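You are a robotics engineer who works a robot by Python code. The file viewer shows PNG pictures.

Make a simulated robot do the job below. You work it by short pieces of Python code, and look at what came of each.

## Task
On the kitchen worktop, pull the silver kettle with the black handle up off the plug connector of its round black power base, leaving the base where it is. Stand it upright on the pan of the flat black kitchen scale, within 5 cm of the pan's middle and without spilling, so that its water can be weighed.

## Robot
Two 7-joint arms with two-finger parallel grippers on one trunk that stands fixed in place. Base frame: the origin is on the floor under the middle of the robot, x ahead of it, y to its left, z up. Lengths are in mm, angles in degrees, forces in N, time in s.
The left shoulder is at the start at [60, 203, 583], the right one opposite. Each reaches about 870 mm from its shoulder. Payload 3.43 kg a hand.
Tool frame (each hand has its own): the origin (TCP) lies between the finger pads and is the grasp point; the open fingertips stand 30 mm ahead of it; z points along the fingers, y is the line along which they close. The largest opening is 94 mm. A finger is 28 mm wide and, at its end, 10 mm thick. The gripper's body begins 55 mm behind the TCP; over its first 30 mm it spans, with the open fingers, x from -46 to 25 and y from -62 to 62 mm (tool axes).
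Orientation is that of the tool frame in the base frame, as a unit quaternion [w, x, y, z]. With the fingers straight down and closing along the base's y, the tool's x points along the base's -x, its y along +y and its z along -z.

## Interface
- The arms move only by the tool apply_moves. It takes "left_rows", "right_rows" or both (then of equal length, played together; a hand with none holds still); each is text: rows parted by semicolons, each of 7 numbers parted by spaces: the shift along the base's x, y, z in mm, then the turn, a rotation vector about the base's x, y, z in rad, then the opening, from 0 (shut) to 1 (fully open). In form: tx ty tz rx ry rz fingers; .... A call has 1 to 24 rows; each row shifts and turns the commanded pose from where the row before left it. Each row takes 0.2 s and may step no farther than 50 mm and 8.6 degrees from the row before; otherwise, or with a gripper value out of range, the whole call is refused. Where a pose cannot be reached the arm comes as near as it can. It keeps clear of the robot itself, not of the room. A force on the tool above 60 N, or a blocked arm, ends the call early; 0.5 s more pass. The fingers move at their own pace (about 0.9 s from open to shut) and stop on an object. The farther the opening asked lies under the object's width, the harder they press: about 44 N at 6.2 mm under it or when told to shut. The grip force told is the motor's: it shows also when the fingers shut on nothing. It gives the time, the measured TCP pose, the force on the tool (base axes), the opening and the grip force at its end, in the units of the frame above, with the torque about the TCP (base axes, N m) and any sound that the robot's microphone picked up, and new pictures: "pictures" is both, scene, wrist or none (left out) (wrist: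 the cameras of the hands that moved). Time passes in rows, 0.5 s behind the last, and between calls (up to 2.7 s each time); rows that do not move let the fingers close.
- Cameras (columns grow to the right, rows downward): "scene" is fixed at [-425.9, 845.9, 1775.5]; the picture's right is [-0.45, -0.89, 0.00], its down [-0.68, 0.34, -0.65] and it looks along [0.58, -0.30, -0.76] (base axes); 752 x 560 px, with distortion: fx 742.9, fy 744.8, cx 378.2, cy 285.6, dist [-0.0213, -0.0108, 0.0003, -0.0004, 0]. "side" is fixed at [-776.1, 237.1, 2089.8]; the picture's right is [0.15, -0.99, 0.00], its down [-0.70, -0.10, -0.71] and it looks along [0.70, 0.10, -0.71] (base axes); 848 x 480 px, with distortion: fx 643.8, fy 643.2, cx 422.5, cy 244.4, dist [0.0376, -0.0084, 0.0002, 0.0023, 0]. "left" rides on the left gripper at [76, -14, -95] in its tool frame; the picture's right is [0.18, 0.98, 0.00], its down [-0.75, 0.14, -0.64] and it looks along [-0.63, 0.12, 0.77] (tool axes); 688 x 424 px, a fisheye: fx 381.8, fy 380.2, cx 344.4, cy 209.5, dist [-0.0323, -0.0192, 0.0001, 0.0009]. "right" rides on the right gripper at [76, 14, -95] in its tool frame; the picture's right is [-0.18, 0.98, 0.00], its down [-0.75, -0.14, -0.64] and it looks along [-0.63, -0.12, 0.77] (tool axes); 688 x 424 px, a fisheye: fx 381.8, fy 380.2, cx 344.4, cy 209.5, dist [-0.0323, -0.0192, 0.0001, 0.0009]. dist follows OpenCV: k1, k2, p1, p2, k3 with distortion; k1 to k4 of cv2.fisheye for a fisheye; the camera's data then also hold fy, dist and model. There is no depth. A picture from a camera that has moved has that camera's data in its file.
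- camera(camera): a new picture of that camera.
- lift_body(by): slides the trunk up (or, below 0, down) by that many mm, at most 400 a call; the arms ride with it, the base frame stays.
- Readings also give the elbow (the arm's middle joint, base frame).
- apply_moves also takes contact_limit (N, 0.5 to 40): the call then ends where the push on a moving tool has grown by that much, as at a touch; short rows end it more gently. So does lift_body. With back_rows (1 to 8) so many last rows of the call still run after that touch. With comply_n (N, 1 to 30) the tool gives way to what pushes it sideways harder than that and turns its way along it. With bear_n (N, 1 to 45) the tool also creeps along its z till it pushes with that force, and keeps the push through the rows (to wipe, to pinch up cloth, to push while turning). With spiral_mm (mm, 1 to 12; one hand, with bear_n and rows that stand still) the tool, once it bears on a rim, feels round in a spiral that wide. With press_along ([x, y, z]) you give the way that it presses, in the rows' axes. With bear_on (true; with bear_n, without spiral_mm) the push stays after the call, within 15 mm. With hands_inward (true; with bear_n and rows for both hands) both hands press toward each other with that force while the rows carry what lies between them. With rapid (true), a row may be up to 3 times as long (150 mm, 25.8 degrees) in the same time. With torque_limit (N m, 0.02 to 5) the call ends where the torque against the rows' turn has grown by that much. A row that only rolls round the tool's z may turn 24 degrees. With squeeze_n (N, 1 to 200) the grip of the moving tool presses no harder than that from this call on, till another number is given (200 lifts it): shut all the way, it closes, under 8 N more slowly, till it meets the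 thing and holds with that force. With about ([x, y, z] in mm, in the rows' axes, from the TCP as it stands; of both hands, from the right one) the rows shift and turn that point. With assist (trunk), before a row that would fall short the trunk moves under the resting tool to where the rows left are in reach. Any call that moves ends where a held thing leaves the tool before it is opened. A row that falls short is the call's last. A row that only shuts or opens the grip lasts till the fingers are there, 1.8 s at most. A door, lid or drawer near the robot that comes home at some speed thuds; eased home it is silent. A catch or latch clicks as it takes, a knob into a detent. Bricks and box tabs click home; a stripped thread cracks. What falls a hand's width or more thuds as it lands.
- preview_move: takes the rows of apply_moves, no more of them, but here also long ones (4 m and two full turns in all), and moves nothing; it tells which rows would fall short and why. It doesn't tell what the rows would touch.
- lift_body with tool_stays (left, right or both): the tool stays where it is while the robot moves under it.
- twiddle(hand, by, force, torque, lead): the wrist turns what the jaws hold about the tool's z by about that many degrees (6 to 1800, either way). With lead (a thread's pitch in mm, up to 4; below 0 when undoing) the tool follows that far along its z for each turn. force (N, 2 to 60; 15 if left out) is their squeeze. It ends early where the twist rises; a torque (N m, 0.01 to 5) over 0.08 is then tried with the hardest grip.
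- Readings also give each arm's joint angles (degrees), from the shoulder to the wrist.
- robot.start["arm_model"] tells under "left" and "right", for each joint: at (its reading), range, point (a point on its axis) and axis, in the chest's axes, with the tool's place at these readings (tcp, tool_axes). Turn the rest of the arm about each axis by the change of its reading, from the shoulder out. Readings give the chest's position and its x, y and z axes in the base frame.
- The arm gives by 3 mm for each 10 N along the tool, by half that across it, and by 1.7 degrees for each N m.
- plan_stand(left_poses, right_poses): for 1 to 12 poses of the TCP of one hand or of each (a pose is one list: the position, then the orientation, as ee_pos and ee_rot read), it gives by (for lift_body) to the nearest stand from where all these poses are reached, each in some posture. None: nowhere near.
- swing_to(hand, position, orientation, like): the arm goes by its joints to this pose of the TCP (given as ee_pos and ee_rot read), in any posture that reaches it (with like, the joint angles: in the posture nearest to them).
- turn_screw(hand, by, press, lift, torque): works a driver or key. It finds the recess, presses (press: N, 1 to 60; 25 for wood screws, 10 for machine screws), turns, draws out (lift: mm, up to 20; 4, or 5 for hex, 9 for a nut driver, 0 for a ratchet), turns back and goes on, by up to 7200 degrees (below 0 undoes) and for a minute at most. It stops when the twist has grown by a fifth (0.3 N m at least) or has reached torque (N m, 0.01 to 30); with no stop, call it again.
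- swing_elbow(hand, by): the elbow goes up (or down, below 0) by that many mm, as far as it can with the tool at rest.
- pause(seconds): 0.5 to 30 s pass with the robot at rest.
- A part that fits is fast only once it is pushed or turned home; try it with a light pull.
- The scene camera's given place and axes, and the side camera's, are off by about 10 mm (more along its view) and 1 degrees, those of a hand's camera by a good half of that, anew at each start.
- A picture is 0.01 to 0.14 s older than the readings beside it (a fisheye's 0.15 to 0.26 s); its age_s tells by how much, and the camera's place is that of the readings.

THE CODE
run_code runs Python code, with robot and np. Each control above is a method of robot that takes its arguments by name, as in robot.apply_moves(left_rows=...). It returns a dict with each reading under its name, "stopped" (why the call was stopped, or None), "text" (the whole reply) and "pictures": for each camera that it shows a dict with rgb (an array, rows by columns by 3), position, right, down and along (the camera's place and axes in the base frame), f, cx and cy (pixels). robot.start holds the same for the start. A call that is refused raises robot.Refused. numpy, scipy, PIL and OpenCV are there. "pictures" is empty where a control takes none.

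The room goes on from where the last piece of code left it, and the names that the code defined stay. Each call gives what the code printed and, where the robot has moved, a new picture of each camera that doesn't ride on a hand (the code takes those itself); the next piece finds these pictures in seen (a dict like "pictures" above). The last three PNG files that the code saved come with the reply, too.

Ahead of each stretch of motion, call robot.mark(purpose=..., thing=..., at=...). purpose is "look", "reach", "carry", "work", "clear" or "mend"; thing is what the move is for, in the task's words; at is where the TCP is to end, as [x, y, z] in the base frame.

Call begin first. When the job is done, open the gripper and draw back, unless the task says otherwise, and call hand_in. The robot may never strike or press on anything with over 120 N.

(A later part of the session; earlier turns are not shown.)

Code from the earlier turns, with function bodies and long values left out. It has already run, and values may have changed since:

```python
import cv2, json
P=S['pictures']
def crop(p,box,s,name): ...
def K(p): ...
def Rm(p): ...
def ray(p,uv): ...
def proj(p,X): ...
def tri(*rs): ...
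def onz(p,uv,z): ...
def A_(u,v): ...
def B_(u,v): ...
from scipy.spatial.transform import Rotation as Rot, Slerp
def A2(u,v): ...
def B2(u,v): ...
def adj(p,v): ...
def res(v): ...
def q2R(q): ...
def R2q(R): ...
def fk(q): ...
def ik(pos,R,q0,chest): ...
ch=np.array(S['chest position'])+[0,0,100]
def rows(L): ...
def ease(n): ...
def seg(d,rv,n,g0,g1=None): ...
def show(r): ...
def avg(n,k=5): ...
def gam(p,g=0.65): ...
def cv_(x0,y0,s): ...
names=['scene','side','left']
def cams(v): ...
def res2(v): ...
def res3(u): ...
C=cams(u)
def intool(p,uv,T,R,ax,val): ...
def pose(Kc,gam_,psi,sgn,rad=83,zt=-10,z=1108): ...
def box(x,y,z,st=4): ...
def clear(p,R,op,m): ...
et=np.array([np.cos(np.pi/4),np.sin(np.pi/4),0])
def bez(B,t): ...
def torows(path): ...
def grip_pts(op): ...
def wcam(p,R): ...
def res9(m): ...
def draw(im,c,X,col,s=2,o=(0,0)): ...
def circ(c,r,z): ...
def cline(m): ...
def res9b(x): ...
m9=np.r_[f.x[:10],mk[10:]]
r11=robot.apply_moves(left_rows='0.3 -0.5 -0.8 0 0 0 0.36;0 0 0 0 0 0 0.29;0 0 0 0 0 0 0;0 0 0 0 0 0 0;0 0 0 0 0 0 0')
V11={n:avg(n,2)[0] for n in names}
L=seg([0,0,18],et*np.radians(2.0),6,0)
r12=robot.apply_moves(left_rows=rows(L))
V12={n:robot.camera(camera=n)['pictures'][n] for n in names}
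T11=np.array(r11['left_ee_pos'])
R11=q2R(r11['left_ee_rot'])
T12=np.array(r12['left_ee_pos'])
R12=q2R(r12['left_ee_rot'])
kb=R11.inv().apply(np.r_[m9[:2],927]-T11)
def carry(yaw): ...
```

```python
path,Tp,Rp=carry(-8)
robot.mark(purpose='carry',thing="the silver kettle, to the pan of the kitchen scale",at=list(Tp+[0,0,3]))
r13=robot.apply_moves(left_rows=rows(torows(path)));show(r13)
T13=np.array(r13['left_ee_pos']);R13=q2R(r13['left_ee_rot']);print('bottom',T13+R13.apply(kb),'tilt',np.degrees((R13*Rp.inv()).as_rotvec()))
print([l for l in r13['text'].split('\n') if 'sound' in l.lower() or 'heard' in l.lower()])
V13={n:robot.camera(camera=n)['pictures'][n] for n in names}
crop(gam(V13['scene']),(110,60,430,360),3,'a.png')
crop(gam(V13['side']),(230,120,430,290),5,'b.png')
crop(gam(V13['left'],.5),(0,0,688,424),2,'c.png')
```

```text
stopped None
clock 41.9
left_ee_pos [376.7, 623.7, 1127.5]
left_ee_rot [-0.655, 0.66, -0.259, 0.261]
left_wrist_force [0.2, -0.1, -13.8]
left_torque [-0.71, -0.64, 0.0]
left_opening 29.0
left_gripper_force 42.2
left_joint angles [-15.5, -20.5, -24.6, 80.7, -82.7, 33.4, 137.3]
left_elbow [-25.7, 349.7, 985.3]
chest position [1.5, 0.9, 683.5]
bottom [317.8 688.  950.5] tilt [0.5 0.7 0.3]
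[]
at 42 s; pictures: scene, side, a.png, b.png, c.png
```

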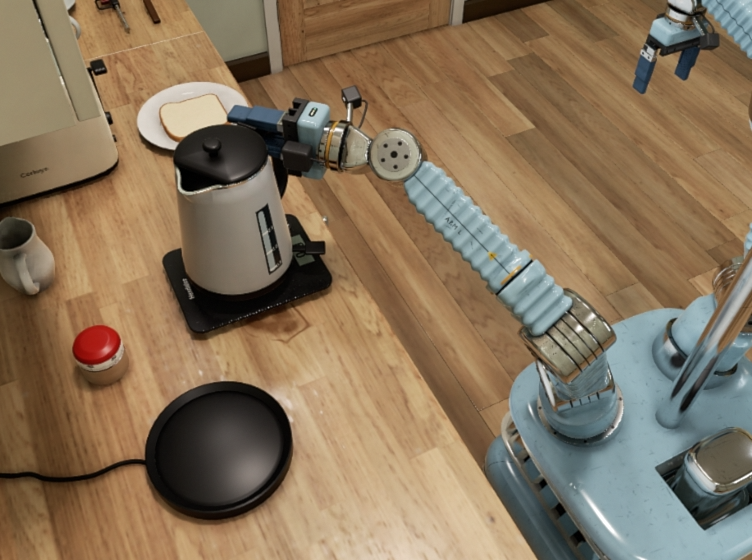

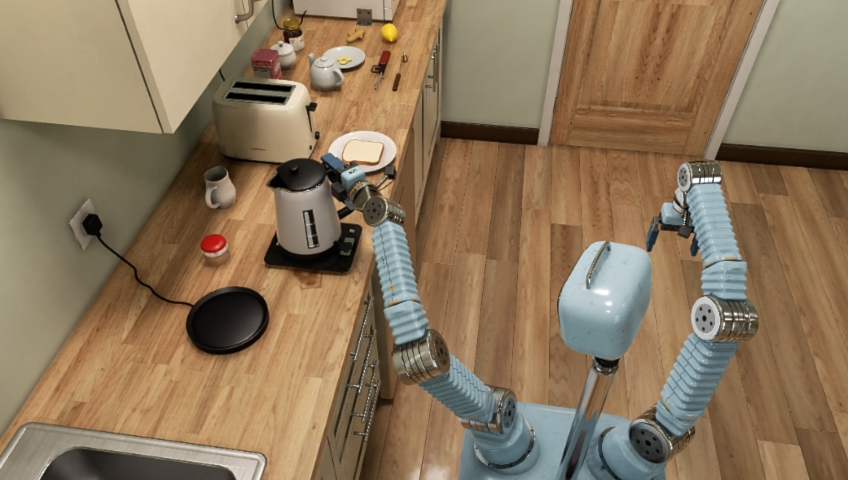

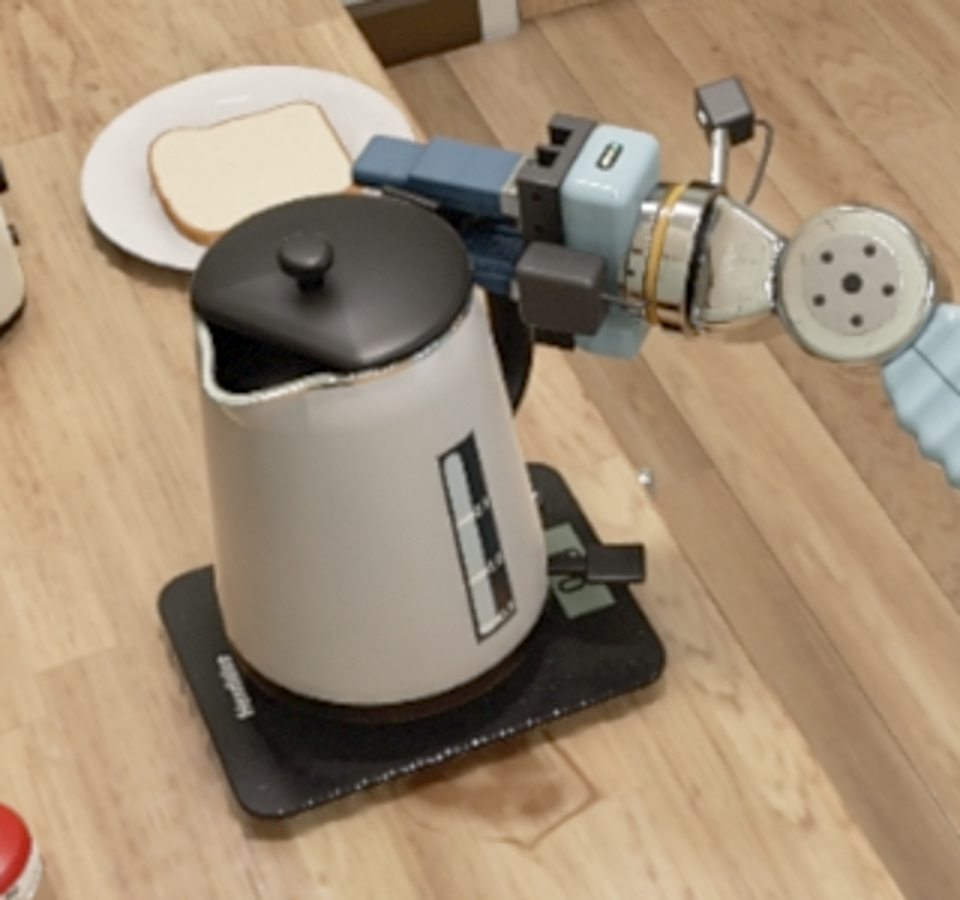

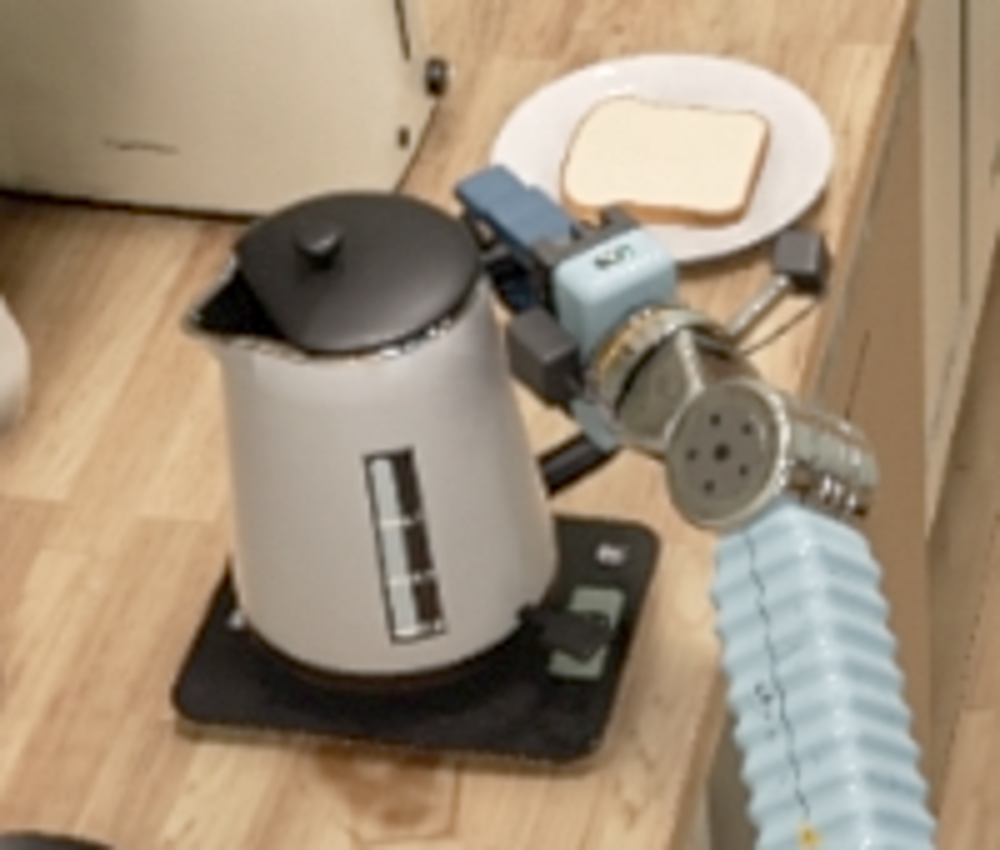

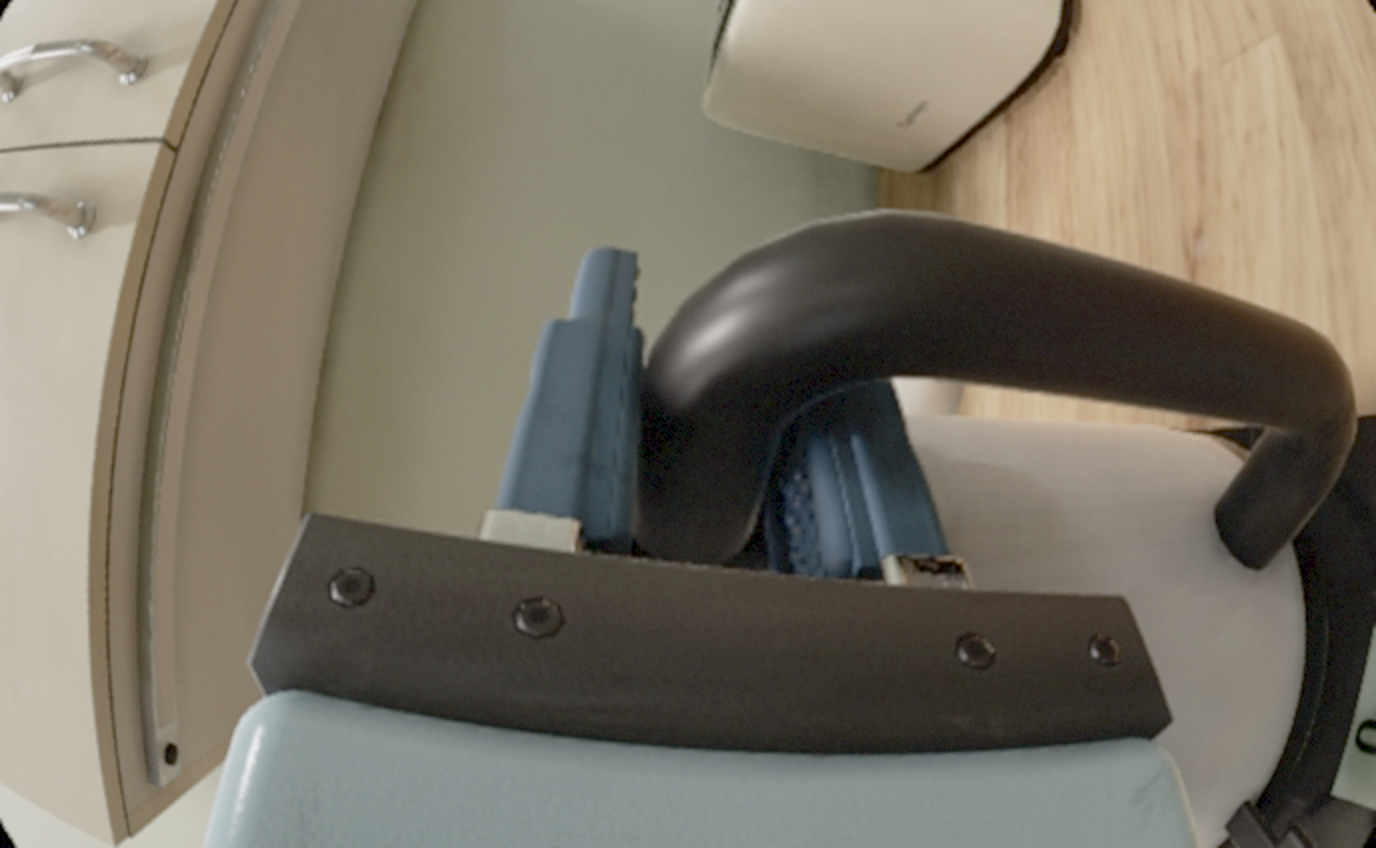

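```python
lv=np.radians([-0.5,-0.7,0])/3
L=[np.r_[0,0,-3,lv,0]]*3+[np.r_[0,0,-1.5,0,0,0,0]]*14
r14=robot.apply_moves(left_rows=rows(L),contact_limit=10);print(r14['text'])
T14=np.array(r14['left_ee_pos']);R14=q2R(r14['left_ee_rot']);print('bottom',T14+R14.apply(kb),'tilt',np.degrees((R14*Rp.inv()).as_rotvec()))
V14={n:robot.camera(camera=n)['pictures'][n] for n in names}
crop(gam(V14['scene']),(110,60,430,360),3,'a.png')
crop(gam(V14['left'],.5),(0,0,688,424),2,'c.png')
```

```text
clock: 45.3
left_ee_pos: [377.5, 624.8, 1106.9]
left_ee_rot: [-0.654, 0.66, -0.257, 0.267]
left_wrist_force: [0.2, 0.3, -9.4]
left_torque: [-0.58, -0.63, -0.02]
left_opening: 29.0
left_gripper_force: 41.5
left_joint angles: [-13.0, -21.8, -24.5, 85.6, -87.0, 30.7, 143.7]
left_elbow: [-29.0, 349.2, 982.2]
right_ee_pos: [423.9, -201.1, 957.0]
right_ee_rot: [0.0, 0.0, 1.0, -0.001]
right_wrist_force: [-0.4, 0.0, 0.4]
right_torque: [0.0, -0.01, 0.0]
right_opening: 94.1
right_gripper_force: 0.0
right_joint angles: [-46.3, 12.6, -29.6, 62.7, -14.0, 111.7, 12.4]
right_elbow: [142.2, -255.8, 1014.6]
left joints allow a turn about the tool's z of: [310.0, -30.0]
trunk travel left (down, up): [-239.0, 11.0]
chest position: [1.4, 0.8, 683.4]
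chest axes: [[1.0, 0.0, -0.0017], [0.0, 1.0, -0.0018], [0.0017, 0.0018, 1.0]]
stopped in row 15 (left hand): the force on the tool changed by as much as was asked; the commanded pose now lies on the row's line, as far along as the tool got
bottom [320.7 688.5 929. ] tilt [0.2 0.1 0. ]
at 45 s; pictures: scene, side, a.png, c.png
```

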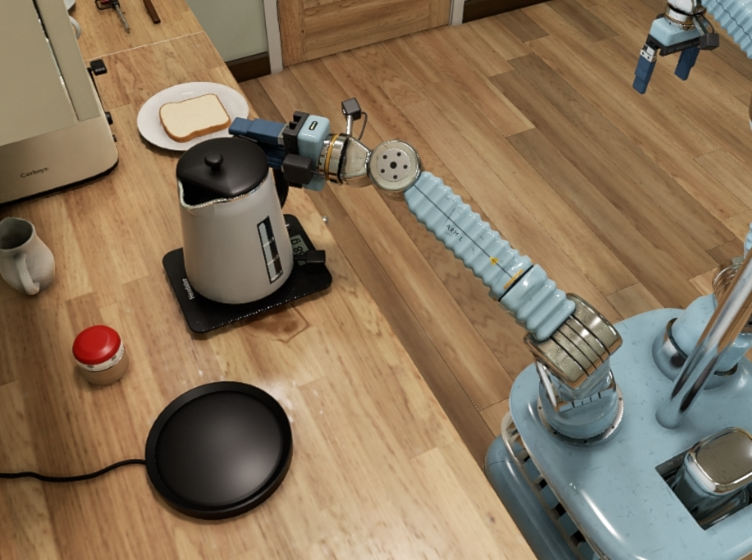

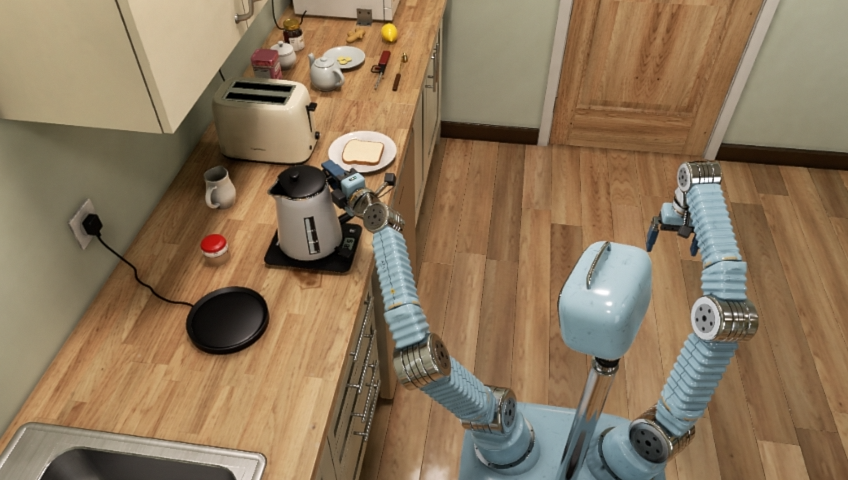

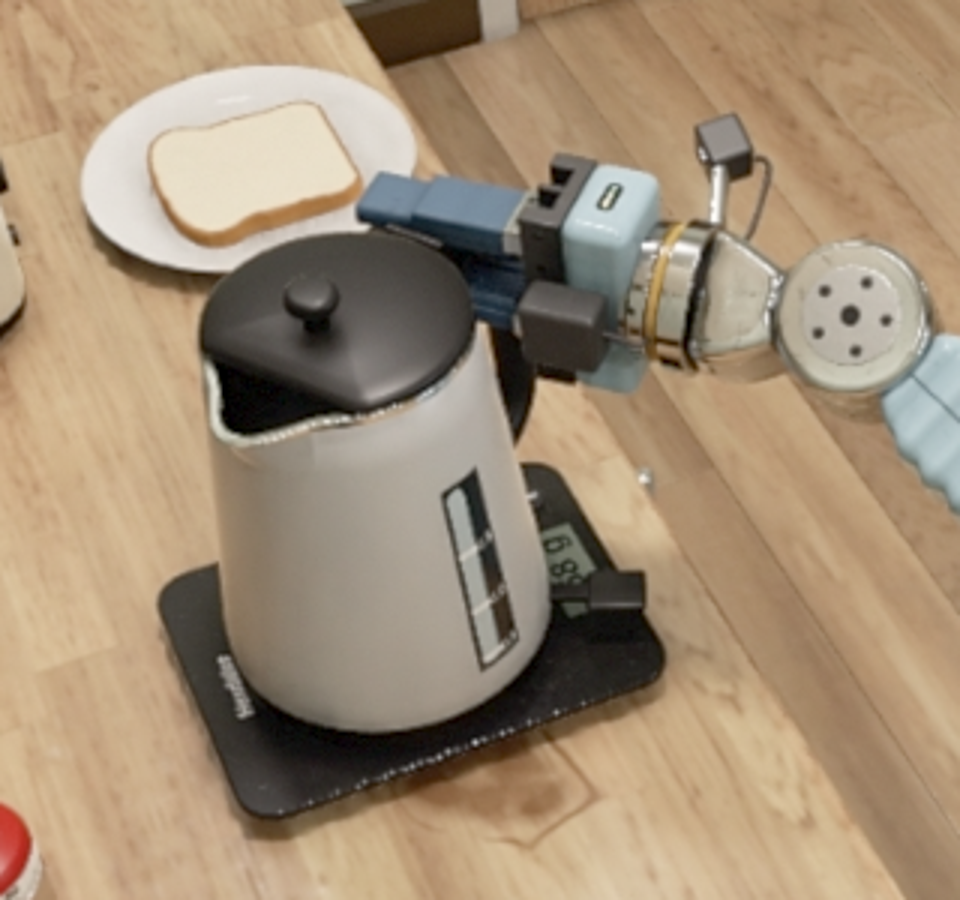

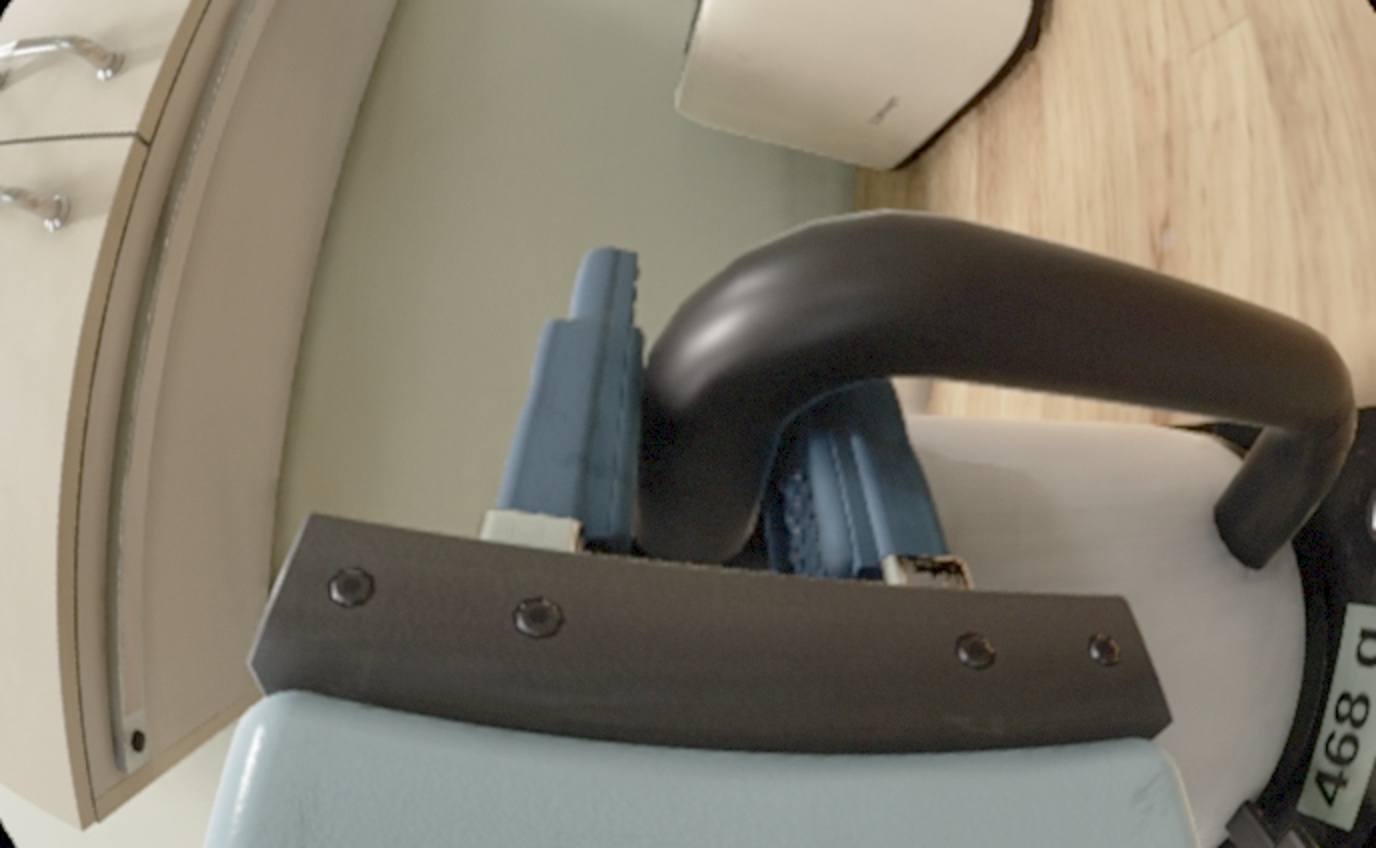

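```python
back=-Rp.apply([0,0,125]);back[2]=0;out=Rp.apply([3,0,0]);out[2]=0
robot.mark(purpose='clear',thing="the silver kettle on the scale",at=list(T14+back+out))
L=[np.r_[0,0,-1.2,0,0,0,0],np.r_[np.zeros(6),0.33],np.r_[np.zeros(6),0.48],np.r_[np.zeros(6),0.48]]
r15=robot.apply_moves(left_rows=rows(L));show(r15)
if r15['stopped'] is None and r15['left_opening']>41 and np.linalg.norm(r15['left_wrist_force'])<3:
    L=seg(back,[0,0,0],12,0.48)
    for i in range(2): L[i][:3]+=out/2
    for i,g in zip(range(7,12),(0.65,0.85,1,1,1)): L[i][6]=g
    pv=robot.preview_move(left_rows=rows(L))['text'];print(pv)
    if 'every row' in pv:
        r16=robot.apply_moves(left_rows=rows(L));print(r16['text'])
V16={n:avg(n,2)[0] for n in names}
crop(gam(V16['scene']),(110,60,430,360),3,'a.png')
crop(gam(V16['side']),(230,120,430,290),5,'b.png')
crop(gam(V16['left'],.5),(0,0,688,424),2,'c.png')
```

```text
stopped None
clock 46.9
left_ee_pos [377.2, 625.0, 1105.8]
left_ee_rot [-0.654, 0.659, -0.254, 0.27]
left_wrist_force [-0.8, -0.6, -0.5]
left_torque [0.02, 0.04, -0.01]
left_opening 45.0
left_gripper_force 0.1
left_joint angles [-12.8, -21.8, -24.7, 85.9, -87.3, 30.1, 144.6]
left_elbow [-30.4, 351.0, 981.0]
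chest position [1.8, 0.6, 682.9]
every row is in reach
clock: 49.6
left_ee_pos: [291.5, 530.8, 1106.4]
left_ee_rot: [-0.655, 0.659, -0.254, 0.269]
left_wrist_force: [0.2, 0.8, -0.1]
left_torque: [-0.02, -0.02, -0.02]
left_opening: 94.1
left_gripper_force: 0.2
left_joint angles: [-8.3, -38.2, -5.8, 102.9, -89.7, 45.0, 146.2]
left_elbow: [-119.1, 332.3, 947.6]
right_ee_pos: [423.6, -201.9, 957.0]
right_ee_rot: [0.0, 0.0, 1.0, -0.001]
right_wrist_force: [0.5, -0.6, -0.9]
right_torque: [0.02, 0.0, 0.0]
right_opening: 94.1
right_gripper_force: 0.2
right_joint angles: [-46.3, 12.8, -29.6, 62.5, -13.9, 111.8, 12.4]
right_elbow: [145.8, -253.0, 1012.8]
left joints allow a turn about the tool's z of: [310.0, -20.0]
trunk travel left (down, up): [-239.0, 11.0]
chest position: [1.6, 0.4, 682.5]
chest axes: [[1.0, 0.0, -0.0009], [0.0, 1.0, -0.0006], [0.0009, 0.0006, 1.0]]
at 50 s; pictures: scene, side, a.png, b.png, c.png
```

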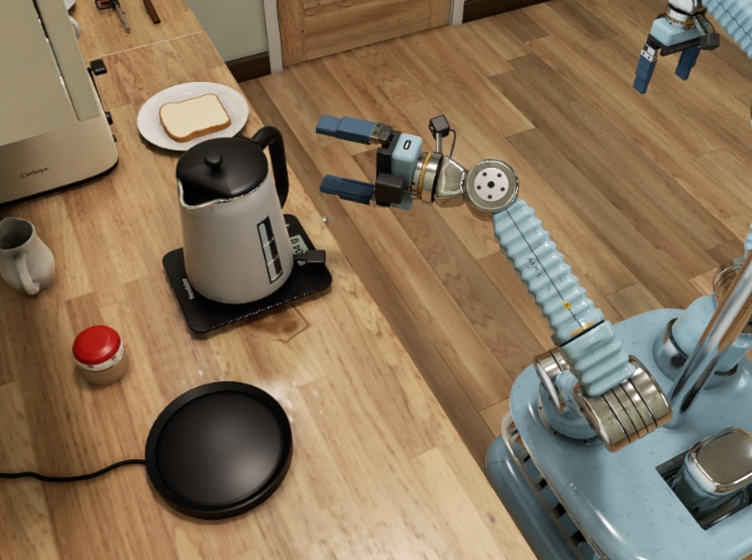

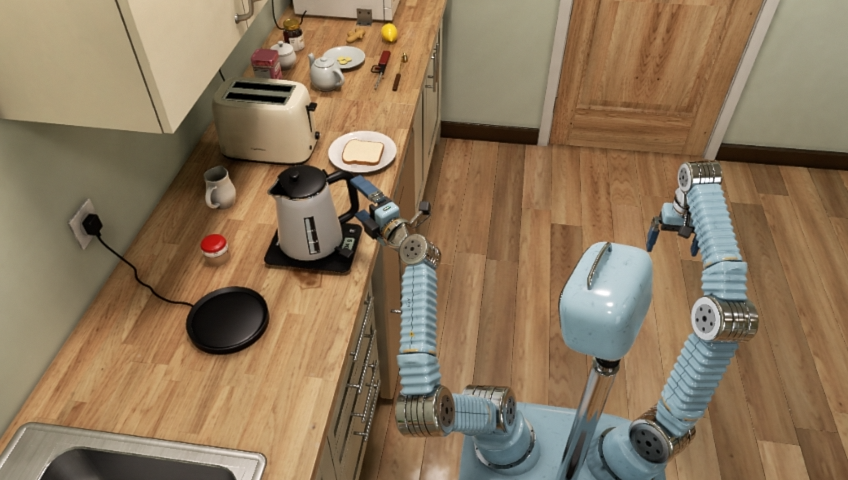

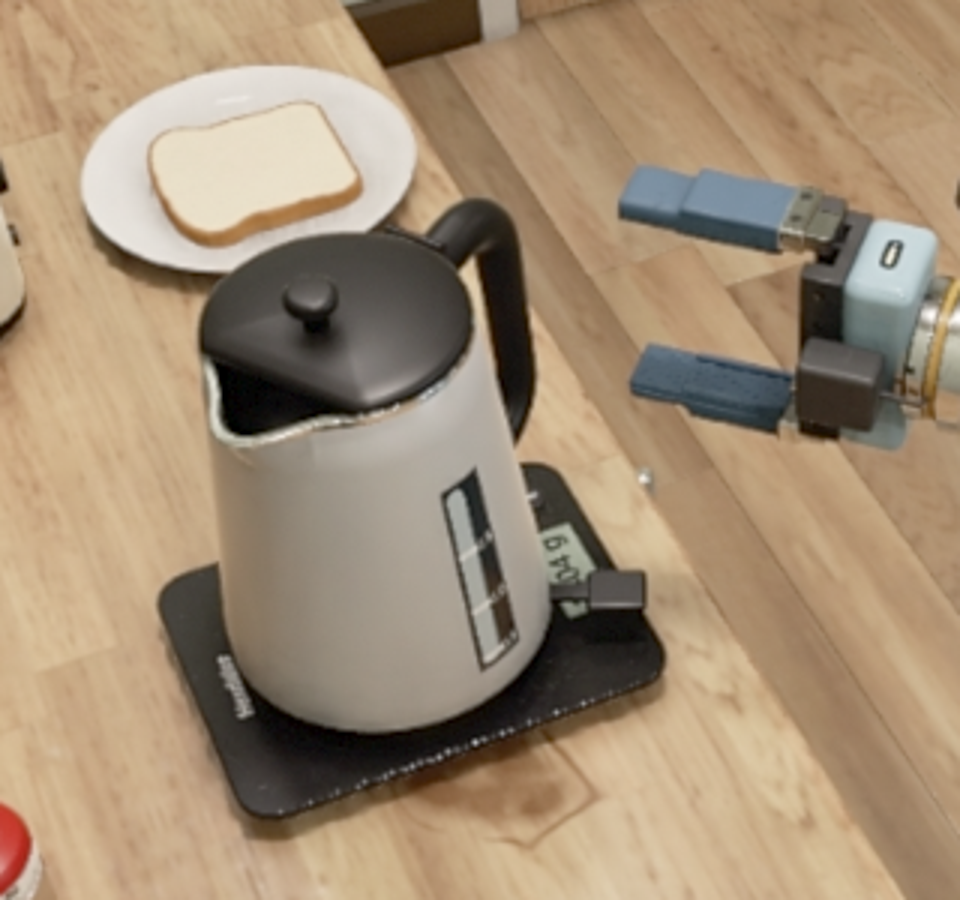

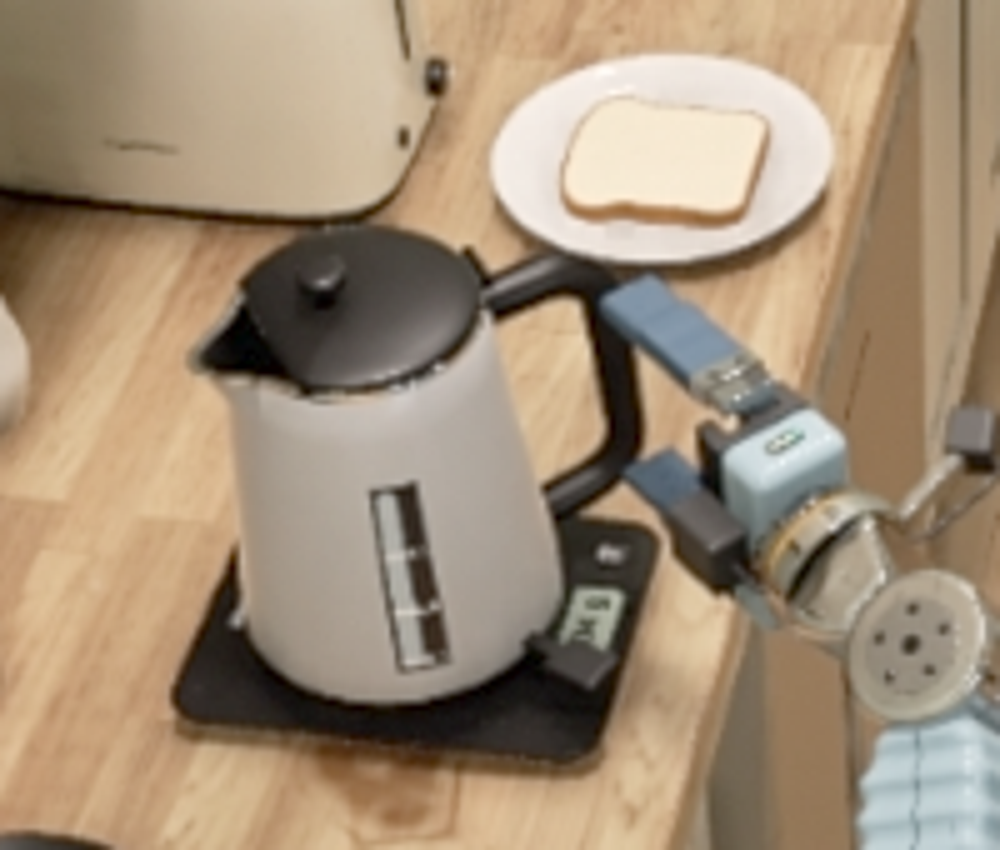

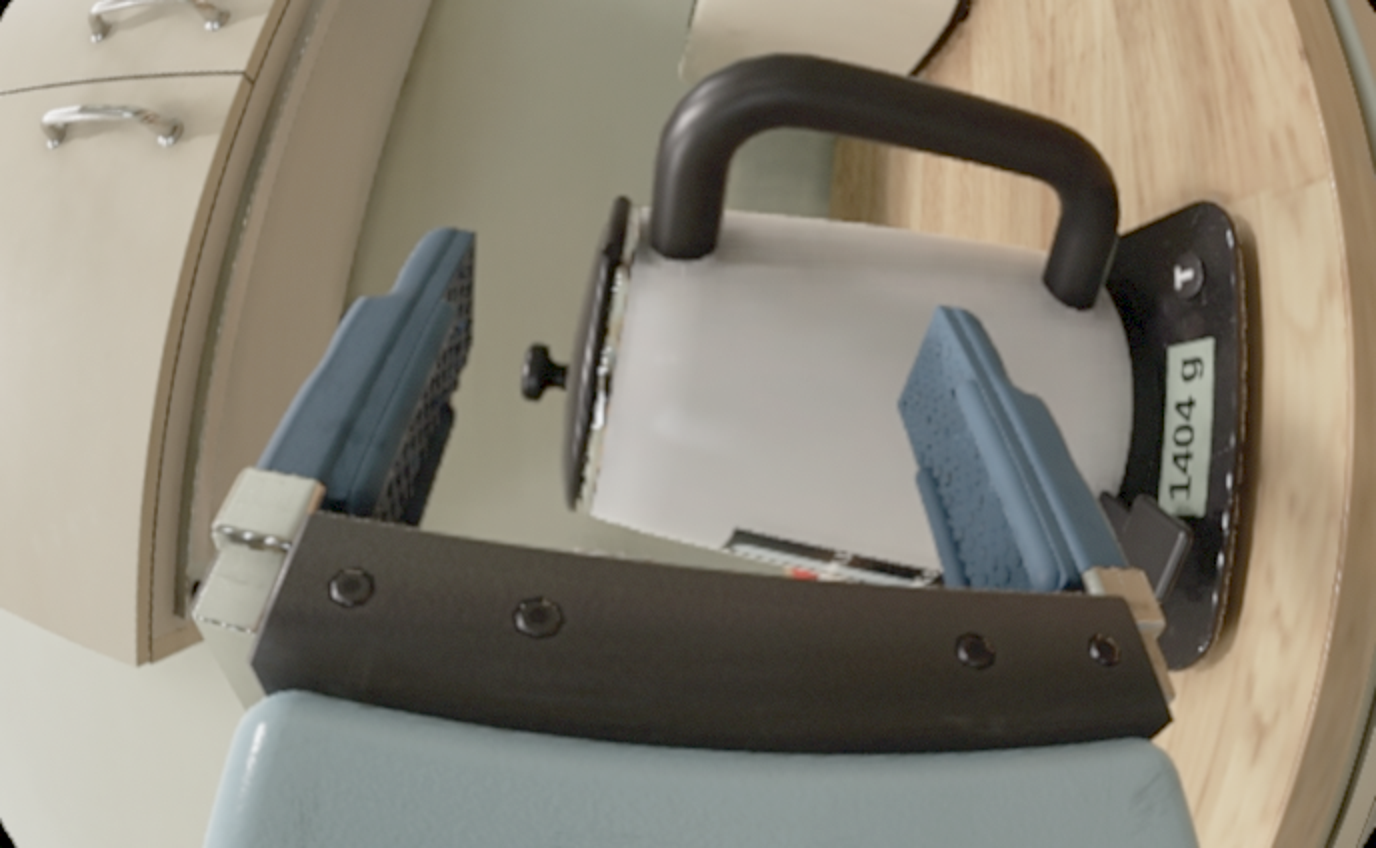

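```python
aF,bF=cv_(110,60,3),cv_(230,120,5)
kn,_=tri(ray(C['scene'],aF(311,293)),ray(C['side'],bF(322,270)));g=np.radians(37)
kc=kn[:2]+11.5*np.array([np.sin(g),-np.cos(g)])
E=np.array([onz(C['scene'],A_(*p),929)[:2] for p in [(240,183),(575,73),(620,88),(724,258),(712,291),(450,385),(270,355),(220,222)]]);pc=(E.min(0)+E.max(0))/2
print('knob',kn,'kettle',kc,'pan',pc,'off',np.linalg.norm(kc-pc))
for n,(x0,y0,x1,y1) in (('scene',(150,506,270,530)),('scene',(20,450,145,490))):
    a=P[n]['rgb'][y0:y1,x0:x1].astype(np.float32).mean(2);b=V16[n]['rgb'][y0-6:y1+6,x0-6:x1+6].astype(np.float32).mean(2)
    print('base/cord shift px',np.array(cv2.minMaxLoc(cv2.matchTemplate(b,a,cv2.TM_CCOEFF_NORMED))[3])-6)
mF=m9.copy();mF[:3]=[*kc,37];print('hand clearance',clear(np.array(r16['left_ee_pos']),q2R(r16['left_ee_rot']),94,mF))
```

```text
knob [ 314.4  697.1 1153. ] kettle [321.4 687.9] pan [318.8 681.5] off 6.876538989886914
base/cord shift px [1 0]
base/cord shift px [0 0]
hand clearance (np.float64(75.5155236266064), np.float64(60.90353290922158), np.float64(83.24355089346355))
at 50 s; pictures: none, as the robot has not moved
```

Request:
hand_in()

```text
Handed in.
```

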